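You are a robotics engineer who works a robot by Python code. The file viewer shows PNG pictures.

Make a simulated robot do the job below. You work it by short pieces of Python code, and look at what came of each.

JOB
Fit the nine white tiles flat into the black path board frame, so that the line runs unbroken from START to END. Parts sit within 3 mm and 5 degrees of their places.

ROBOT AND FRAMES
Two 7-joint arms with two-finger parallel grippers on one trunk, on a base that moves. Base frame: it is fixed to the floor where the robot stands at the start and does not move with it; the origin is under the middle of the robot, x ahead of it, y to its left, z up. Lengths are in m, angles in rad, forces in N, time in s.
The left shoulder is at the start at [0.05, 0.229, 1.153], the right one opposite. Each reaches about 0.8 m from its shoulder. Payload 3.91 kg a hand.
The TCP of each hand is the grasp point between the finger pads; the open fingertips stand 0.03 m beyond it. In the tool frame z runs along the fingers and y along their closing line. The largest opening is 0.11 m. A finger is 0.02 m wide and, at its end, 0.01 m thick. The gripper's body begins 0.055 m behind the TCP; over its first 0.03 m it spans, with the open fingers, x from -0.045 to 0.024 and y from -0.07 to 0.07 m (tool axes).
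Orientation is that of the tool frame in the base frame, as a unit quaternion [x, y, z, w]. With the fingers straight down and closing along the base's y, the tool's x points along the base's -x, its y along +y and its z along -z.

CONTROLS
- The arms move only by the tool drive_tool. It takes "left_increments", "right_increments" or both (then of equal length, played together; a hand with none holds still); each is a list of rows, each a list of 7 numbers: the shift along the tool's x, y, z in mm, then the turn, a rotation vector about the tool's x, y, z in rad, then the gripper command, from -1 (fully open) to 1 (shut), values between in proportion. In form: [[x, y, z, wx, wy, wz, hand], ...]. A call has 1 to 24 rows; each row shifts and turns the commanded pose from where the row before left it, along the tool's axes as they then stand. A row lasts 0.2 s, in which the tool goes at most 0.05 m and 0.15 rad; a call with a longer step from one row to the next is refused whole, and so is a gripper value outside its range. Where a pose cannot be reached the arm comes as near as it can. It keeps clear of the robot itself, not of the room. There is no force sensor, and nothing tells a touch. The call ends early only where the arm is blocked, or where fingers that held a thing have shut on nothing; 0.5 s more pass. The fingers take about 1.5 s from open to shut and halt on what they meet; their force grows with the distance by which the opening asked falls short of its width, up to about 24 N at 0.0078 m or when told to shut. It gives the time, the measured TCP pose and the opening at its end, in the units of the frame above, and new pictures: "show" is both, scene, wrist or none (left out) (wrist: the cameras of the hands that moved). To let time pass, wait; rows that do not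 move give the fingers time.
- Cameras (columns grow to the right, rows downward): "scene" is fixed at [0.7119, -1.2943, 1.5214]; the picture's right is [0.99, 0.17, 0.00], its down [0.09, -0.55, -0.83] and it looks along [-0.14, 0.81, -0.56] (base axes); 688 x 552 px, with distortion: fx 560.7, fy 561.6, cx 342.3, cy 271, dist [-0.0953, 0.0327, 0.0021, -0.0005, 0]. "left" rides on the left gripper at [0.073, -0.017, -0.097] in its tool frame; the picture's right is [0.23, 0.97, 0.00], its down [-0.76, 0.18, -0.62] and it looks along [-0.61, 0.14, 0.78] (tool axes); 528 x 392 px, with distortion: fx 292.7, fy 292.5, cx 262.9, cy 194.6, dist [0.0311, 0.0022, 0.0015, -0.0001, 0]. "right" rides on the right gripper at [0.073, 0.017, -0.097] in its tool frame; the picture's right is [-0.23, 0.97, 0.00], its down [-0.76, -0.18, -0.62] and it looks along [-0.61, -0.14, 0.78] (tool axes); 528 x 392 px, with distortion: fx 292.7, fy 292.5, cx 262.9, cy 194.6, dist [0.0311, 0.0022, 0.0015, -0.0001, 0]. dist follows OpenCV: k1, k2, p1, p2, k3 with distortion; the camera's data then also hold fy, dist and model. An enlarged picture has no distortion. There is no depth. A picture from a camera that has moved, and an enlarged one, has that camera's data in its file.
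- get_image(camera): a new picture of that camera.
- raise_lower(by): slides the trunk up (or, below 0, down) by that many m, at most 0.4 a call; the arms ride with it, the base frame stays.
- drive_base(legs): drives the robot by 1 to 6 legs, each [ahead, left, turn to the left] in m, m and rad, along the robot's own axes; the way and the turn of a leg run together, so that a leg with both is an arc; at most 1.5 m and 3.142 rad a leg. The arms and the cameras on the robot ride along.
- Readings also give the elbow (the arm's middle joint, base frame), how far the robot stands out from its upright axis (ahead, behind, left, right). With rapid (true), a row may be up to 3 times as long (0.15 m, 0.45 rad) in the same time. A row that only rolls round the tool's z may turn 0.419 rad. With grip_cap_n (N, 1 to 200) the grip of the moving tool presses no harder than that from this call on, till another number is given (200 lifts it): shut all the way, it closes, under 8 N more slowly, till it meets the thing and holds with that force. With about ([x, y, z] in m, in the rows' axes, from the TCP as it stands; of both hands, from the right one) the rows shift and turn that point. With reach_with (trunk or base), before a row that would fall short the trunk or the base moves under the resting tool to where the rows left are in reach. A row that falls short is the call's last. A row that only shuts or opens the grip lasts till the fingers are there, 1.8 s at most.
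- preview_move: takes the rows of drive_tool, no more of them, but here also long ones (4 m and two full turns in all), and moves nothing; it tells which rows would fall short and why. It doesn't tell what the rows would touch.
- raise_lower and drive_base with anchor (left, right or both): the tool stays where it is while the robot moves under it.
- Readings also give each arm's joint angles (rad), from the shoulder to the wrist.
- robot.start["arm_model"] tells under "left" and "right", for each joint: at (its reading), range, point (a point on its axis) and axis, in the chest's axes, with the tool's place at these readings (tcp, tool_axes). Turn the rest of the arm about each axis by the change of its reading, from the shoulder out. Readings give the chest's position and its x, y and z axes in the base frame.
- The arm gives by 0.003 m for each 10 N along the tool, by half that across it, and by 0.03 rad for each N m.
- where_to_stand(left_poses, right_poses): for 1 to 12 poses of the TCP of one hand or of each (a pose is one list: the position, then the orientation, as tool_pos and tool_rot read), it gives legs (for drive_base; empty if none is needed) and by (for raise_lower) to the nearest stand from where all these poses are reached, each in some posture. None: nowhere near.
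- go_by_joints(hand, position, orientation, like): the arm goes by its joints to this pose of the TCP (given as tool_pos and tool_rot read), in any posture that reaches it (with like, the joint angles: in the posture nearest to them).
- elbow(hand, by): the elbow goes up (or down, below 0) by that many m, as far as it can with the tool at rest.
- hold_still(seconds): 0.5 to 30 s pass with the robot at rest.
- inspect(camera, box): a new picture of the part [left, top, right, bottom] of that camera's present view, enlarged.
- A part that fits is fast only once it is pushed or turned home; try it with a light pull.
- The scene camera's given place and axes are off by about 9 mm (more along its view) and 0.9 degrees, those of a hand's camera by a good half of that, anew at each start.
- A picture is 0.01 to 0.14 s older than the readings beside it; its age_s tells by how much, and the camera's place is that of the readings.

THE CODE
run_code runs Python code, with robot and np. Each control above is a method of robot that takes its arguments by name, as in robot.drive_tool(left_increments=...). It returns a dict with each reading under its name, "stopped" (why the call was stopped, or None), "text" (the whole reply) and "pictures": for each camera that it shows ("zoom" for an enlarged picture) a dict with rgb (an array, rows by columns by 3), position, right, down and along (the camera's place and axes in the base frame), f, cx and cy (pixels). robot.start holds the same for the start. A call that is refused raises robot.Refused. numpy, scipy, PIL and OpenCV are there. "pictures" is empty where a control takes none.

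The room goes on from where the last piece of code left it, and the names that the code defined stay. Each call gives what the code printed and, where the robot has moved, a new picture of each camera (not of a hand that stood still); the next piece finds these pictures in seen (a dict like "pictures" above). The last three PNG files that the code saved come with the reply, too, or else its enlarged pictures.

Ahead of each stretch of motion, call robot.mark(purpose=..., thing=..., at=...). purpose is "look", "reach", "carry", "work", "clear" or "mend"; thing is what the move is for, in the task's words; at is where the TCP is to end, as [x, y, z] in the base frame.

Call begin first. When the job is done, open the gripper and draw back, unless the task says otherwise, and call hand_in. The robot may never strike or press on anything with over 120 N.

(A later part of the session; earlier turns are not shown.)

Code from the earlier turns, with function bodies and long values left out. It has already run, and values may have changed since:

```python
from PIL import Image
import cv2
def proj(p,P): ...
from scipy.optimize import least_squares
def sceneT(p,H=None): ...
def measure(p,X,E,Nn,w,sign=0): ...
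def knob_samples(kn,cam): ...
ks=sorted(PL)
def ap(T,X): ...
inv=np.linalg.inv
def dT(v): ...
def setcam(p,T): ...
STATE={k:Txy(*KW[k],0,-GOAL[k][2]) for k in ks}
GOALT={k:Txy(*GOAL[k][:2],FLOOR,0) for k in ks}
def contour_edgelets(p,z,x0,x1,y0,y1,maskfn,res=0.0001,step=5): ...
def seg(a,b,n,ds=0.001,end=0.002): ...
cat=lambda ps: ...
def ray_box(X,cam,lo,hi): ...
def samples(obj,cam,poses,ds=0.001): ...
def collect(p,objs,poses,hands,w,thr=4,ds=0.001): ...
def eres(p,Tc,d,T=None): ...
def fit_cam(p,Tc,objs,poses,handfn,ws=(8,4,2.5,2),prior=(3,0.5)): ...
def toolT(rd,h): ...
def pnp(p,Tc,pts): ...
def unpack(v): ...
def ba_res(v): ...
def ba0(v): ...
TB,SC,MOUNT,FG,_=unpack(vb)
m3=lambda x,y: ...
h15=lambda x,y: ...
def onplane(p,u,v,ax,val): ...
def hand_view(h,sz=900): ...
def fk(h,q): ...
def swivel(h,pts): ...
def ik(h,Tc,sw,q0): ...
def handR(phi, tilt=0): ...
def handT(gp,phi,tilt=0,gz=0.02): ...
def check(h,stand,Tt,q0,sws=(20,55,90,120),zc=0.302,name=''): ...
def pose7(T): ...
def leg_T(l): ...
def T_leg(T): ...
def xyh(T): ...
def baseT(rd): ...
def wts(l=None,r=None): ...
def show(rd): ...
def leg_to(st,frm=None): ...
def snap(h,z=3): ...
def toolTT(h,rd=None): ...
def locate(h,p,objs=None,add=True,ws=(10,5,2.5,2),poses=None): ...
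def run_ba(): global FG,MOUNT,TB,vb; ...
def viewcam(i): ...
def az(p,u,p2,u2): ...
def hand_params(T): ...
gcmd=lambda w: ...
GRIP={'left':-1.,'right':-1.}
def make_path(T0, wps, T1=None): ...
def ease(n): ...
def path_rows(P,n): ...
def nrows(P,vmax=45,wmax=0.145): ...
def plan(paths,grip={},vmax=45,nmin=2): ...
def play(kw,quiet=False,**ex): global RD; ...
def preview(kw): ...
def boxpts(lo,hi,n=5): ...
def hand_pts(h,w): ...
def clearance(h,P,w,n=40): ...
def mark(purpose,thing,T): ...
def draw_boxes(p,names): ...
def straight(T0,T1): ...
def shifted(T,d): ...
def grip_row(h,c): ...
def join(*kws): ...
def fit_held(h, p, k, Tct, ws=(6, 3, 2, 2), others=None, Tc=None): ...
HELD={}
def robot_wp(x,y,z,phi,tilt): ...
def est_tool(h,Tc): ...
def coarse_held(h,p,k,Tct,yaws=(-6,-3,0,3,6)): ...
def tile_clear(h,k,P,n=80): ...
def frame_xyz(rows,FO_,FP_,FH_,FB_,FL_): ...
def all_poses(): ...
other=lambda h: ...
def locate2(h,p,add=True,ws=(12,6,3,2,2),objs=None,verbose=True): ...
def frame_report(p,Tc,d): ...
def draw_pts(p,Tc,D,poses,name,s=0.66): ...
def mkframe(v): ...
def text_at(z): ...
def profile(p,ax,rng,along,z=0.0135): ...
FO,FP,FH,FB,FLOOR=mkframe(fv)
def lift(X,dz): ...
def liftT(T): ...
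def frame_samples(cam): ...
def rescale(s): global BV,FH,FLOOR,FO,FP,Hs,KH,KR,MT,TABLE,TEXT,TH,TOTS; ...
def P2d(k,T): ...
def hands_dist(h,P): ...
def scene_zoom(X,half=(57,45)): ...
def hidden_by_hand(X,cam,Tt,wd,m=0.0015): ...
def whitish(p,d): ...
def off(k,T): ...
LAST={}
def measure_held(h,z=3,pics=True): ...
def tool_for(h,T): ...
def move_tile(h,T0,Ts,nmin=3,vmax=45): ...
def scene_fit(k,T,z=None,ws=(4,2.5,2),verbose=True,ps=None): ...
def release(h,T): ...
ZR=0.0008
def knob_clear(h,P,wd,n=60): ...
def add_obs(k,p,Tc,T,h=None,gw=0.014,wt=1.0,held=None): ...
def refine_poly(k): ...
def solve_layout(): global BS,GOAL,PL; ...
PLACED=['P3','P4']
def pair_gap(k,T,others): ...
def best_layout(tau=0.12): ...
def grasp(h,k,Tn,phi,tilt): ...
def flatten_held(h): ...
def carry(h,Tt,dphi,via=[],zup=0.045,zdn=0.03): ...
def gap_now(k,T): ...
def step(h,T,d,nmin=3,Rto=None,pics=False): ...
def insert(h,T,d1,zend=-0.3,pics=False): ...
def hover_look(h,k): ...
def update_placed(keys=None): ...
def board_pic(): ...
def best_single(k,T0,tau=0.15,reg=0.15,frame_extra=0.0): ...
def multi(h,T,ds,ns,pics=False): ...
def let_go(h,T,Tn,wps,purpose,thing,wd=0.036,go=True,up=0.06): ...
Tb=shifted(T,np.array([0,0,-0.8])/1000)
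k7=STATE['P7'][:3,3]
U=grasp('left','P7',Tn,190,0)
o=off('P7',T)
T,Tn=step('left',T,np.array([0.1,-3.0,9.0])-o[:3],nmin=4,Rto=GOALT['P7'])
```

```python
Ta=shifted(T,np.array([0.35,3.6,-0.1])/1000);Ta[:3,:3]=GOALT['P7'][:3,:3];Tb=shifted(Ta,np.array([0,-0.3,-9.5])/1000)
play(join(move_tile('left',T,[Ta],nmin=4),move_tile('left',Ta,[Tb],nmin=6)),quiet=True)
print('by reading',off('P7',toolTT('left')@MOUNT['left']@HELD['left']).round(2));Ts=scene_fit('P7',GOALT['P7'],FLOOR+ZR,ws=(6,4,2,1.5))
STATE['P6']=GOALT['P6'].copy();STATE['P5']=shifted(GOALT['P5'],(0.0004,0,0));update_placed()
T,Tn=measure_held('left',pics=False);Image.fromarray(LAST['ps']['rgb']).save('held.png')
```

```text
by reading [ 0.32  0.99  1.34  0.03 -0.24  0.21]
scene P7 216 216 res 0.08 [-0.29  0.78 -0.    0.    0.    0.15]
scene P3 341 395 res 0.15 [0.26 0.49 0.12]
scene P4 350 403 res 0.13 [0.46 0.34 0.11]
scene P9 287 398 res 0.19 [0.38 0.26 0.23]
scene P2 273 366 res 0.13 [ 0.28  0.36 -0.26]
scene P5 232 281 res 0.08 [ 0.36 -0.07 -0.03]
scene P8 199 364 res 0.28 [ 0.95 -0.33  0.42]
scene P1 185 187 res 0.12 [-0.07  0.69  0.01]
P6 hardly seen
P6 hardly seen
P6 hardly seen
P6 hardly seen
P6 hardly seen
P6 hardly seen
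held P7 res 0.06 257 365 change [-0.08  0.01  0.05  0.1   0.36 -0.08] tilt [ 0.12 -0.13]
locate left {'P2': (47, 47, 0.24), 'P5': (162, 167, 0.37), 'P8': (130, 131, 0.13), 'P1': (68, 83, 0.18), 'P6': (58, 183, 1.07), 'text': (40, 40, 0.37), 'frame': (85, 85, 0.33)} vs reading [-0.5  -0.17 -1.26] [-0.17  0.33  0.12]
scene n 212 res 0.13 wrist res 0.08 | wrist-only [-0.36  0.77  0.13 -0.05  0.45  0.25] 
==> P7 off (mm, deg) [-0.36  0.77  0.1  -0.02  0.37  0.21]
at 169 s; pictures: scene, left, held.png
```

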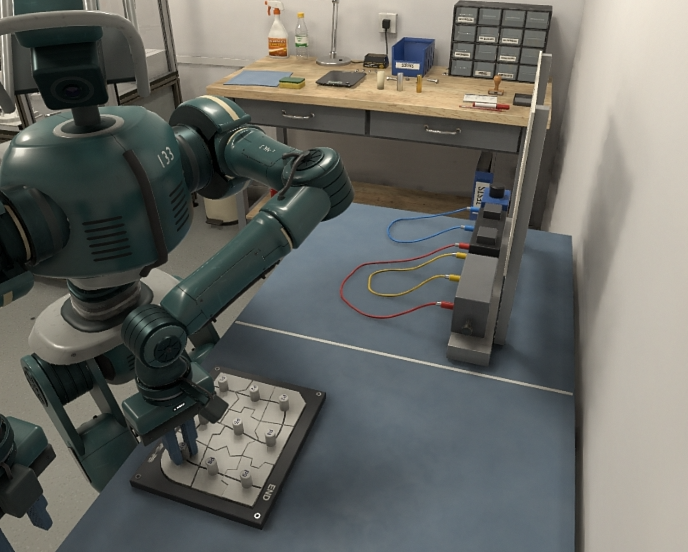

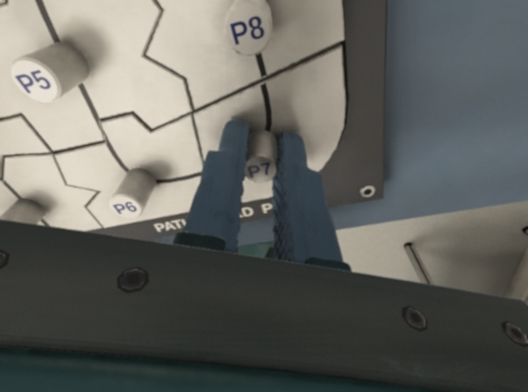

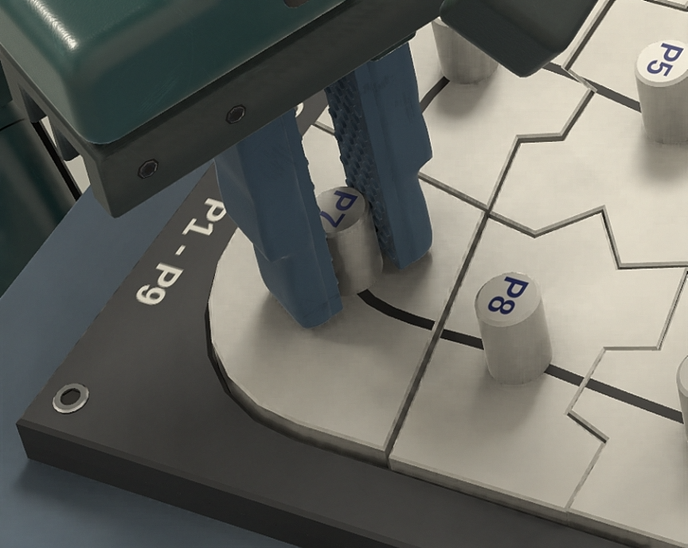

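```python
STATE['P6']=shifted(GOALT['P6'],(0,0.001,0))
if let_go('left',T,Tn,[(0.16,-0.74,0.20,333,0)],'clear','white tile P7'):
    update_placed();m=board_pic();p=snap('left',4);Image.fromarray(cv2.resize(p['rgb'],None,fx=0.7,fy=0.7,interpolation=cv2.INTER_AREA)).save('c2.png')
```

```text
{'table': (43, 0.0)} {'P5': (46.4, 26.1), 'P8': (32.7, 25.8), 'P6': (30.3, 25.9), 'P7': (4.0, 25.8)} hands 0.102
10 rows: every row is in reach
after opening:
scene P7 178 185 res 0.05 [0.28 1.6  0.16]
t 172.4 stopped None base [ -0.175  -0.628 -19.49 ] chest [-0.175 -0.625  0.304] out [0.456, 0.295, 0.354, 0.593]
  left gp [ 0.1601 -0.7389  0.201 ] z [ 0.003  0.004 -1.   ] w 0.0361 q [1.983, 0.3, -1.644, 1.871, -1.183, 1.511, 1.407] elbow [ 0.236 -0.449  0.422] sw 106
  right gp [ 0.0506 -1.0807  0.1317] z [ 0.    -0.004 -1.   ] w 0.0361 q [1.74, 1.393, -1.623, 2.089, 1.649, -1.656, 0.354] elbow [-0.233 -1.165  0.314] sw 88
scene P3 344 395 res 0.15 [0.26 0.48 0.12]
scene P4 348 403 res 0.12 [0.46 0.33 0.09]
scene P9 307 398 res 0.22 [0.4  0.25 0.21]
scene P2 288 412 res 0.23 [ 0.35  0.37 -0.25]
scene P5 318 396 res 0.12 [ 0.58  0.1  -0.43]
scene P8 211 364 res 0.23 [ 0.94 -0.32  0.39]
scene P1 295 397 res 0.13 [-0.06  0.71  0.05]
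scene P6 309 438 res 0.21 [-0.23  1.15  0.15]
scene P7 261 351 res 0.19 [0.3  1.78 0.21]
at 172 s; pictures: scene, left, c1.png, c2.png
```

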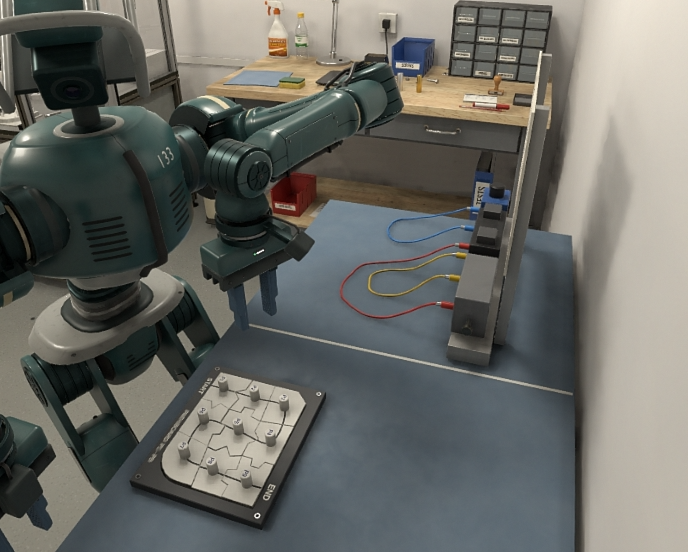

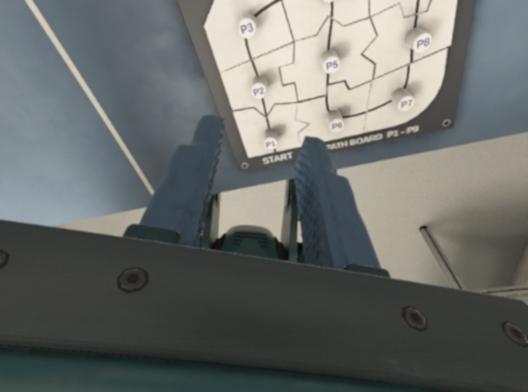

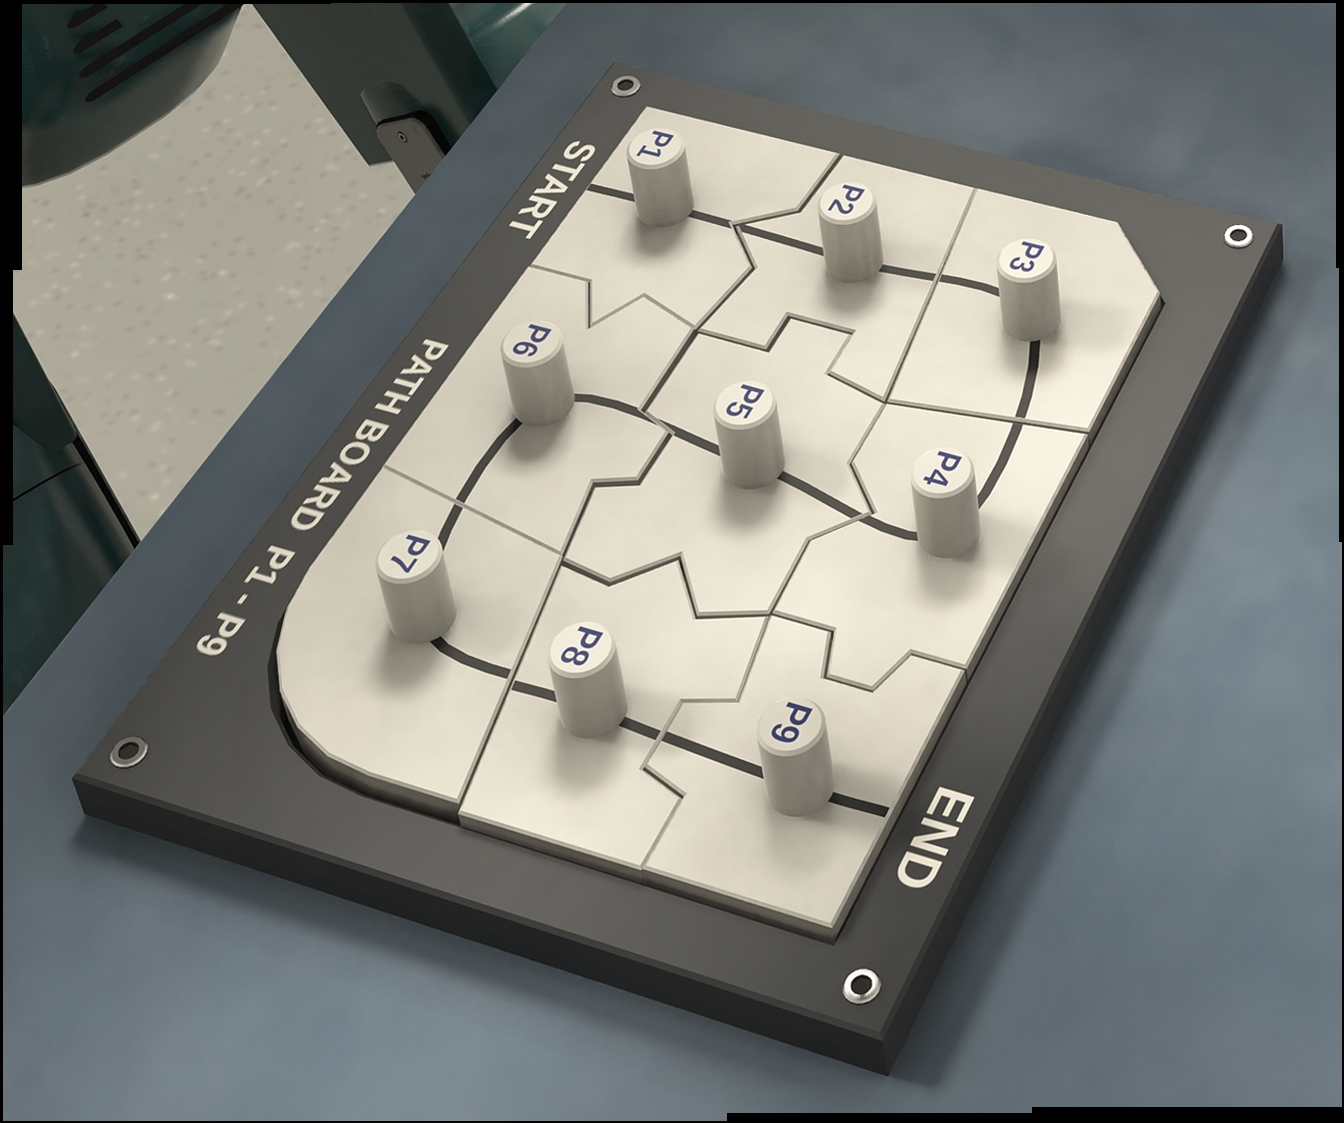

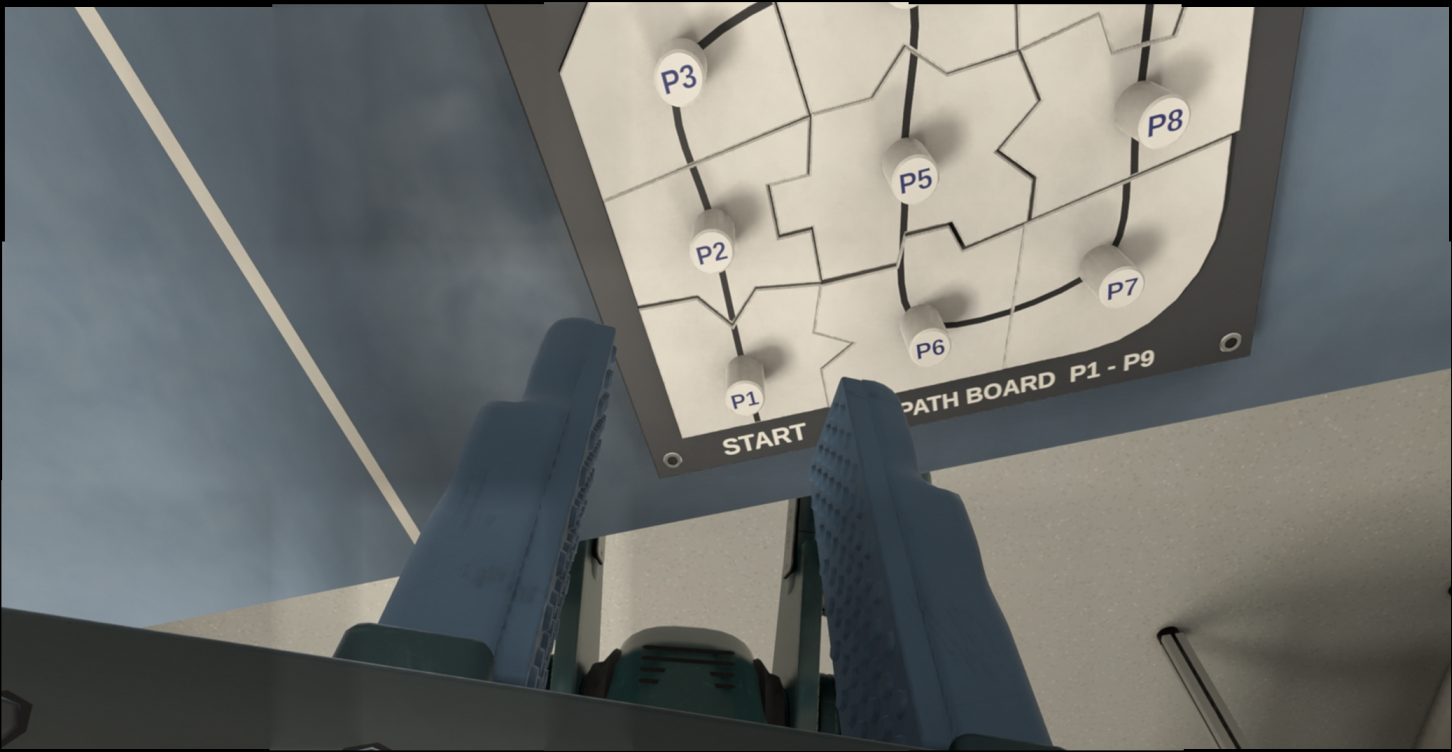

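```python
Tc,D=locate2('left',p,add=False);Tn=est_tool('left',Tc);k8=STATE['P8'][:3,3]
P=make_path(Tn,[(k8[0]+0.001,k8[1]+0.008,0.085,354,0),(k8[0],k8[1]+0.004,0.032,355,0)]);print(knob_clear('left',P,0.036),hands_dist('left',P))
kw=plan({'left':P},vmax=35)
if preview(kw):
    mark('mend','white tile P8',P(1.));play(kw)
    p=snap('left',3);Tc,D=locate2('left',p,add=False);Tn=est_tool('left',Tc);print('knob in tool',ap(inv(Tn),k8+[0,0,0.022])*1000)
    Image.fromarray(p['rgb']).save('c2.png')
```

```text
locate left {'P3': (219, 226, 0.29), 'P4': (90, 90, 0.33), 'P9': (55, 74, 0.52), 'P2': (266, 285, 0.36), 'P5': (208, 234, 0.19), 'P8': (207, 228, 0.37), 'P1': (230, 251, 0.36), 'P6': (264, 283, 0.47), 'P7': (276, 293, 0.27), 'table': (139, 198, 0.1), 'text': (645, 645, 0.15), 'frame': (301, 301, 0.23)} vs reading [-0.27 -0.88 -0.59] [-0.01  0.04  0.04]
{'P4': (43.8, 14.5), 'P9': (33.2, 8.5), 'P5': (28.8, 4.4), 'P8': (0.0, 4.4), 'P6': (51.4, 22.6), 'P7': (31.0, 7.1)} 0.1131091023008182
11 rows: every row is in reach
t 175.0 stopped None base [ -0.175  -0.628 -19.49 ] chest [-0.175 -0.625  0.304] out [0.473, 0.295, 0.295, 0.593]
  left gp [ 0.1405 -0.8667  0.0307] z [ 0.004  0.002 -1.   ] w 0.0361 q [1.7, -0.159, -1.909, 1.438, -1.391, 1.237, 1.801] elbow [ 0.21  -0.594  0.337] sw 111
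  right gp [ 0.0506 -1.0806  0.1317] z [ 0.    -0.004 -1.   ] w 0.0361 q [1.74, 1.393, -1.623, 2.089, 1.649, -1.656, 0.354] elbow [-0.233 -1.165  0.314] sw 88
locate left {'P3': (20, 20, 0.09), 'P4': (127, 127, 0.19), 'P9': (124, 177, 0.29), 'P2': (84, 84, 0.07), 'P5': (204, 226, 0.19), 'P8': (119, 129, 0.5), 'P1': (20, 41, 0.32), 'P6': (86, 91, 0.21), 'P7': (71, 71, 0.15), 'frame': (51, 51, 0.99)} vs reading [ 0.58 -0.58 -0.05] [-0.21  0.17 -0.03]
knob in tool [-1.5486  3.5183 21.8879]
at 175 s; pictures: scene, left, c2.png
```

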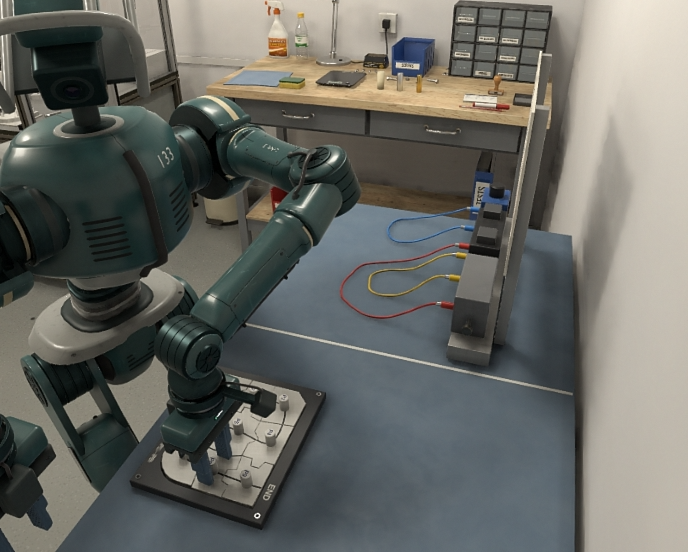

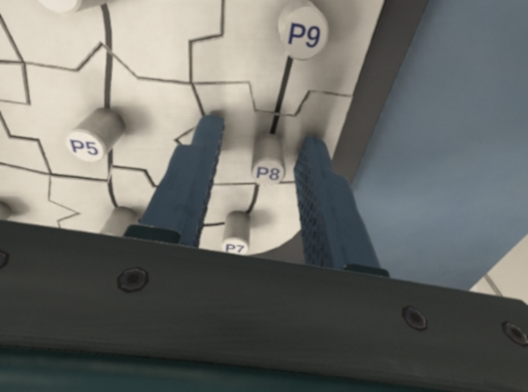

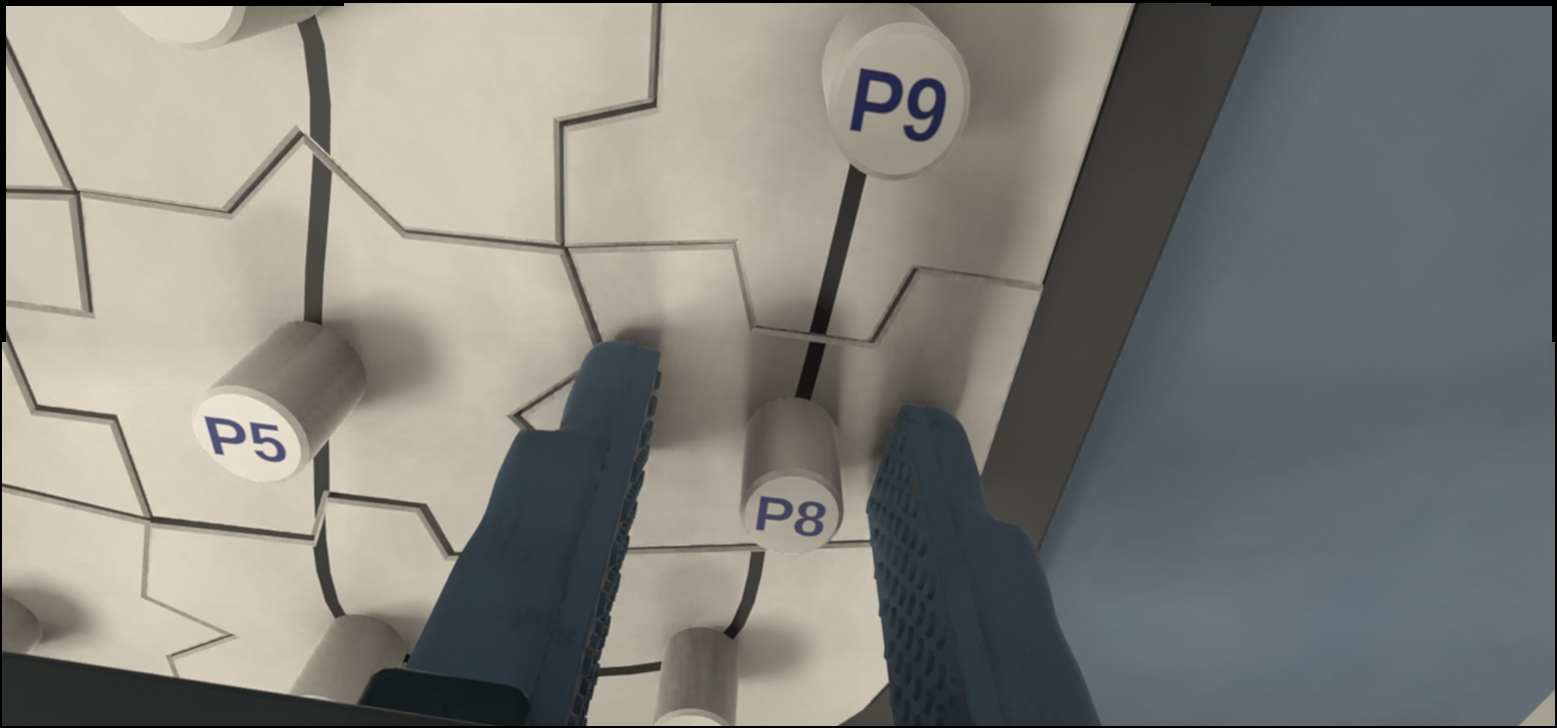

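```python
Tb=shifted(Tn,(-0.0002,0.0094,0.0003));mark('mend','white tile P8',Tb);play(plan({'left':straight(Tn,Tb)},nmin=5),quiet=True)
STATE['P8']=shifted(GOALT['P8'],(0.0007,0.0008,0));STATE['P9']=shifted(GOALT['P9'],(0.0004,0.0007,0));update_placed(['P8','P9','P7'])
z=scene_zoom(np.array([0.12,-0.87,0.02]));Image.fromarray(cv2.resize(z['rgb'],None,fx=1.6,fy=1.6,interpolation=cv2.INTER_CUBIC)).save('c2.png')
```

```text
scene P8 128 227 res 0.17 [1.03 1.42 0.03]
scene P9 254 398 res 0.13 [0.35 0.94 0.06]
scene P7 135 139 res 0.08 [0.38 1.85 0.05]
at 176 s; pictures: scene, left, c2.png
```

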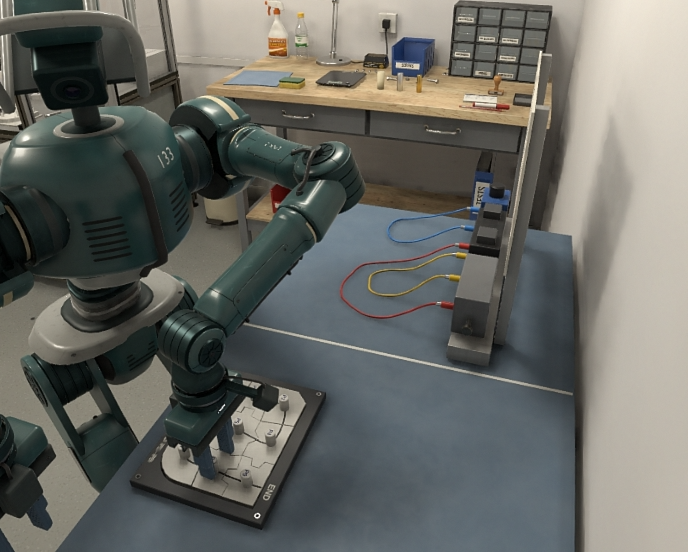

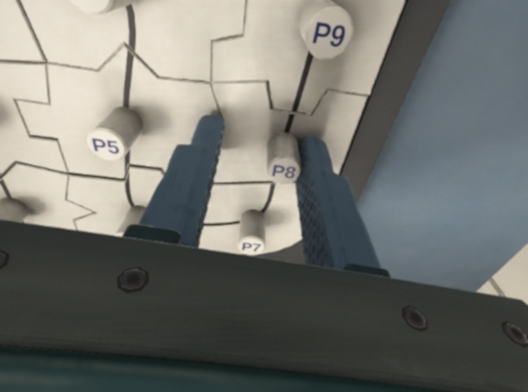

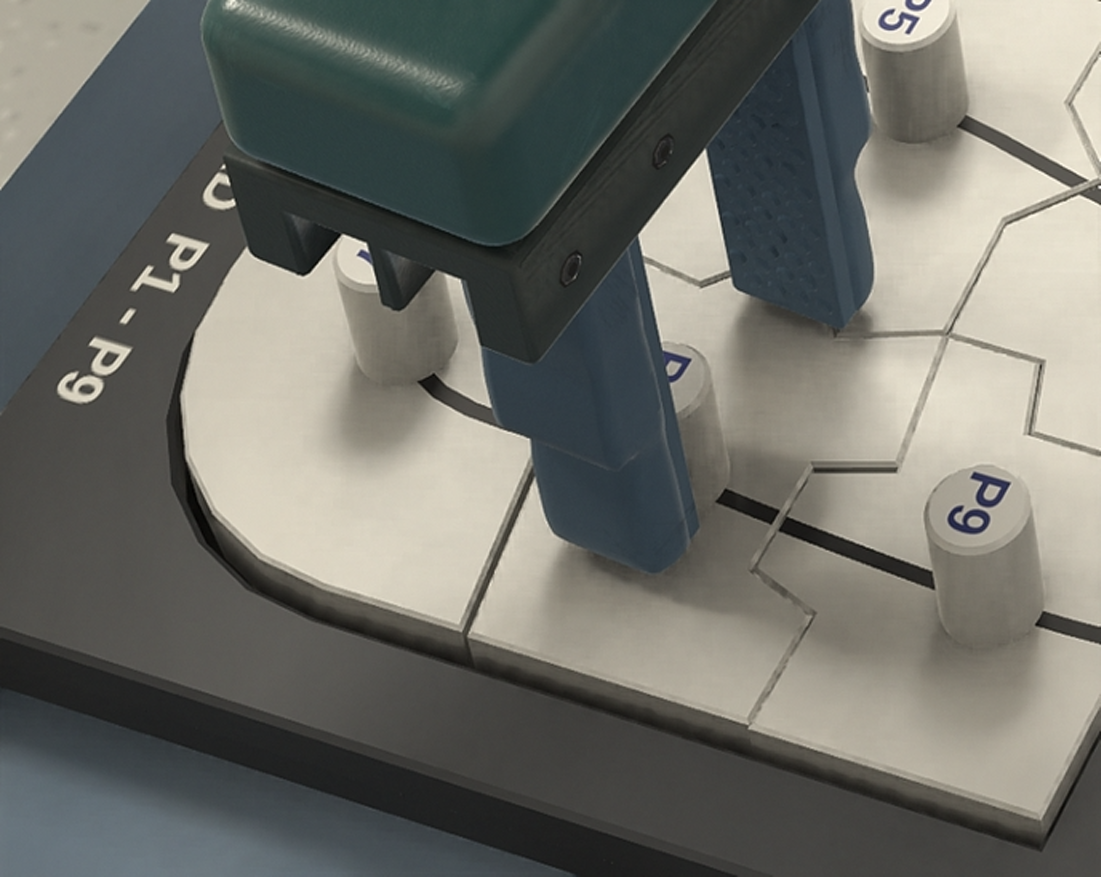

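```python
T0=toolTT('left');ds=[(0,-3,0.5),(0,-3,6),(0,-1,16),(0,0,20)];c=GRIP['left']
pre={'left_increments':[list(np.r_[T0[:3,:3].T@np.array(d,float),0,0,0,c]) for d in ds],'right_increments':[[0,0,0,0,0,0,GRIP['right']]]*len(ds)}
T1=shifted(T0,np.sum(ds,0)/1000);w=hand_params(T1);w[3]%=360
P=make_path(T1,[w+[0.003,0.01,0.04,-1,0],(0.23,-0.56,0.24,340,0)]);print(clearance('left',P,0.11))
kw=plan({'left':P},{'left':-1.});kw['right_increments']=[[0,0,0,0,0,0,-1.]]*len(kw['left_increments']);kw=join(pre,kw)
if preview(kw):
    mark('clear','path board',P(1.));play(kw)
    STATE['P5']=shifted(GOALT['P5'],(0.0007,0.0009,0));update_placed();m=board_pic()
    mT=sceneT(m)
    # knob tops against each tile's outline: shows any tilt
    for k in ks:
        kn=STATE[k][:2,3].copy();z0=np.array([0,0,STATE[k][2,3]])
        for w_ in(4,2.5):
            X,E,Nn=knob_samples(kn,mT['position']);X,E,Nn=X[:21]+z0,E[:21],Nn[:21];q,n,st=measure(mT,X,E,Nn,w_,-1);ok=st>1.5
            r=least_squares(lambda v:np.sum((proj(mT,X+np.r_[v,0]/1000)-q)*n,1)[ok],np.zeros(2),loss='soft_l1',f_scale=0.3);kn=kn+r.x/1000
        print(k,'dist %.2f mm'%np.linalg.norm(off(k,STATE[k])[:2]),'knob top off',((kn-STATE[k][:2,3])*1000).round(2))
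    Image.fromarray(robot.inspect(camera='scene',box=[300,40,640,390])['pictures']['zoom']['rgb']).save('c2.png')
```

```text
{}
18 rows: every row is in reach
t 180.4 stopped None base [ -0.175  -0.628 -19.49 ] chest [-0.175 -0.625  0.304] out [0.461, 0.295, 0.524, 0.593]
  left gp [ 0.2304 -0.559   0.2382] z [-0.    -0.002 -1.   ] w 0.11 q [2.047, 0.923, -1.616, 2.077, -1.154, 1.719, 1.168] elbow [ 0.197 -0.262  0.394] sw 94
  right gp [ 0.0506 -1.0806  0.1316] z [ 0.    -0.002 -1.   ] w 0.1102 q [1.738, 1.393, -1.623, 2.089, 1.648, -1.655, 0.354] elbow [-0.238 -1.165  0.313] sw 88
scene P3 272 395 res 0.24 [0.26 0.51 0.15]
scene P4 258 403 res 0.17 [0.47 0.55 0.01]
scene P9 235 398 res 0.13 [0.32 1.12 0.05]
scene P2 218 412 res 0.20 [ 0.44  0.56 -0.14]
scene P5 213 396 res 0.16 [ 0.81  1.05 -0.25]
scene P8 209 364 res 0.13 [ 1.01  1.63 -0.03]
scene P1 288 397 res 0.14 [-0.07  0.72  0.07]
scene P6 315 438 res 0.22 [-0.23  1.16  0.16]
scene P7 278 351 res 0.16 [0.32 1.76 0.23]
P1 dist 0.72 mm knob top off [-0.28  1.11]
P2 dist 0.71 mm knob top off [0.1  0.06]
P3 dist 0.57 mm knob top off [-0.53  0.25]
P4 dist 0.72 mm knob top off [-0.49  0.25]
P5 dist 1.32 mm knob top off [0.08 0.05]
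P6 dist 1.18 mm knob top off [-0.32  0.05]
P7 dist 1.79 mm knob top off [-0.    0.51]
P8 dist 1.92 mm knob top off [-0.58 -0.09]
P9 dist 1.17 mm knob top off [0.01 0.28]
at 180 s; pictures: scene, right, left, c1.png, c2.png
```

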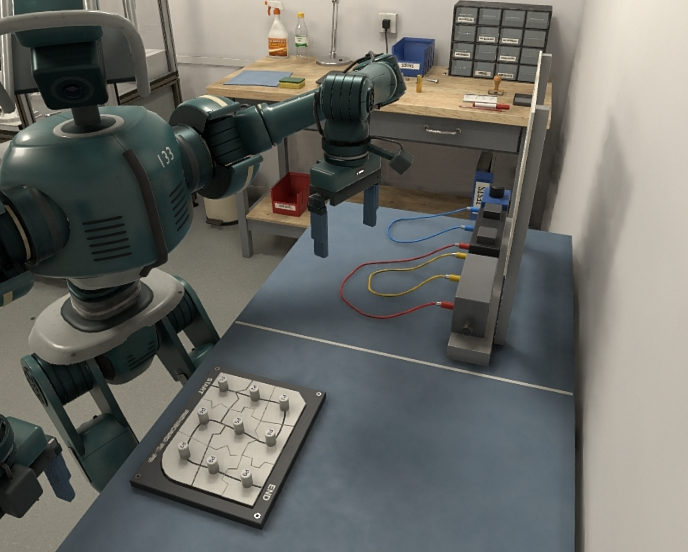

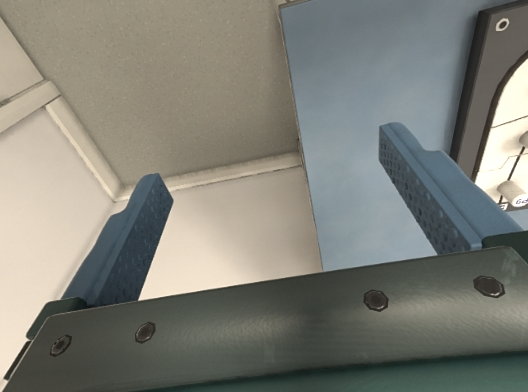

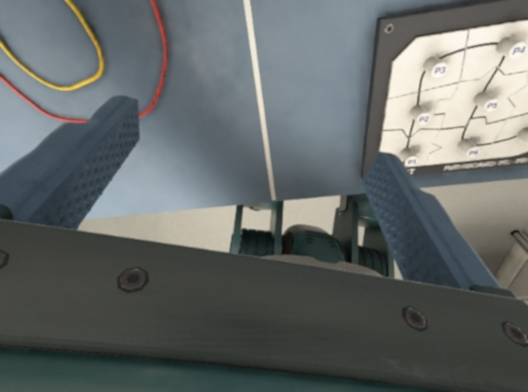

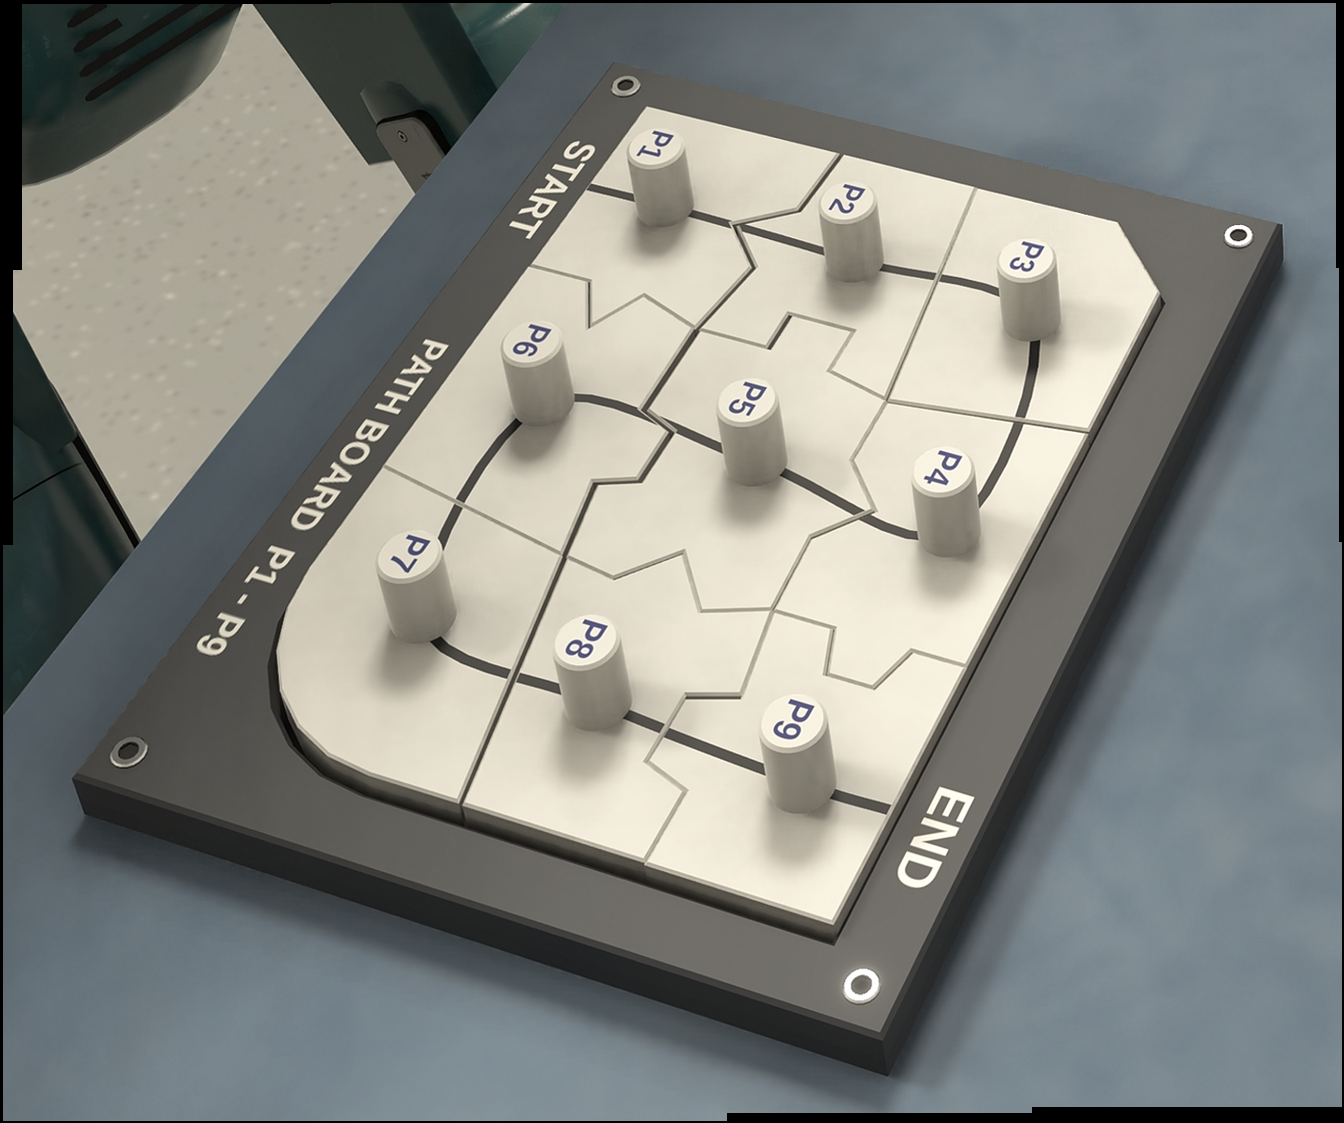

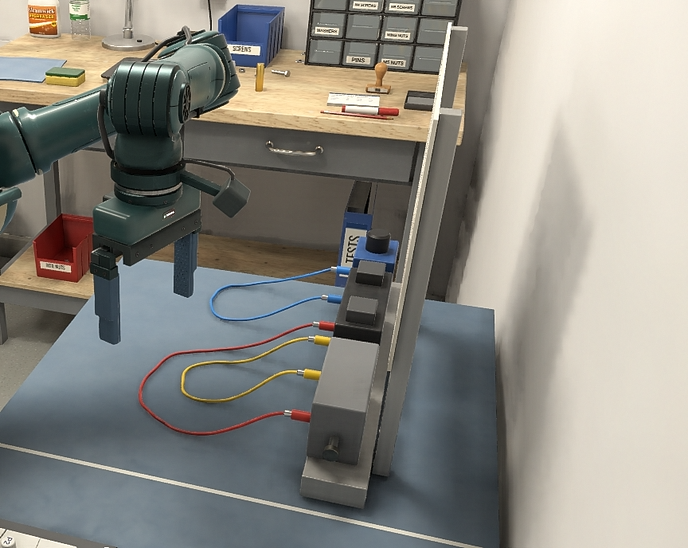

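Request:
hand_in()

```text
Handed in.
```

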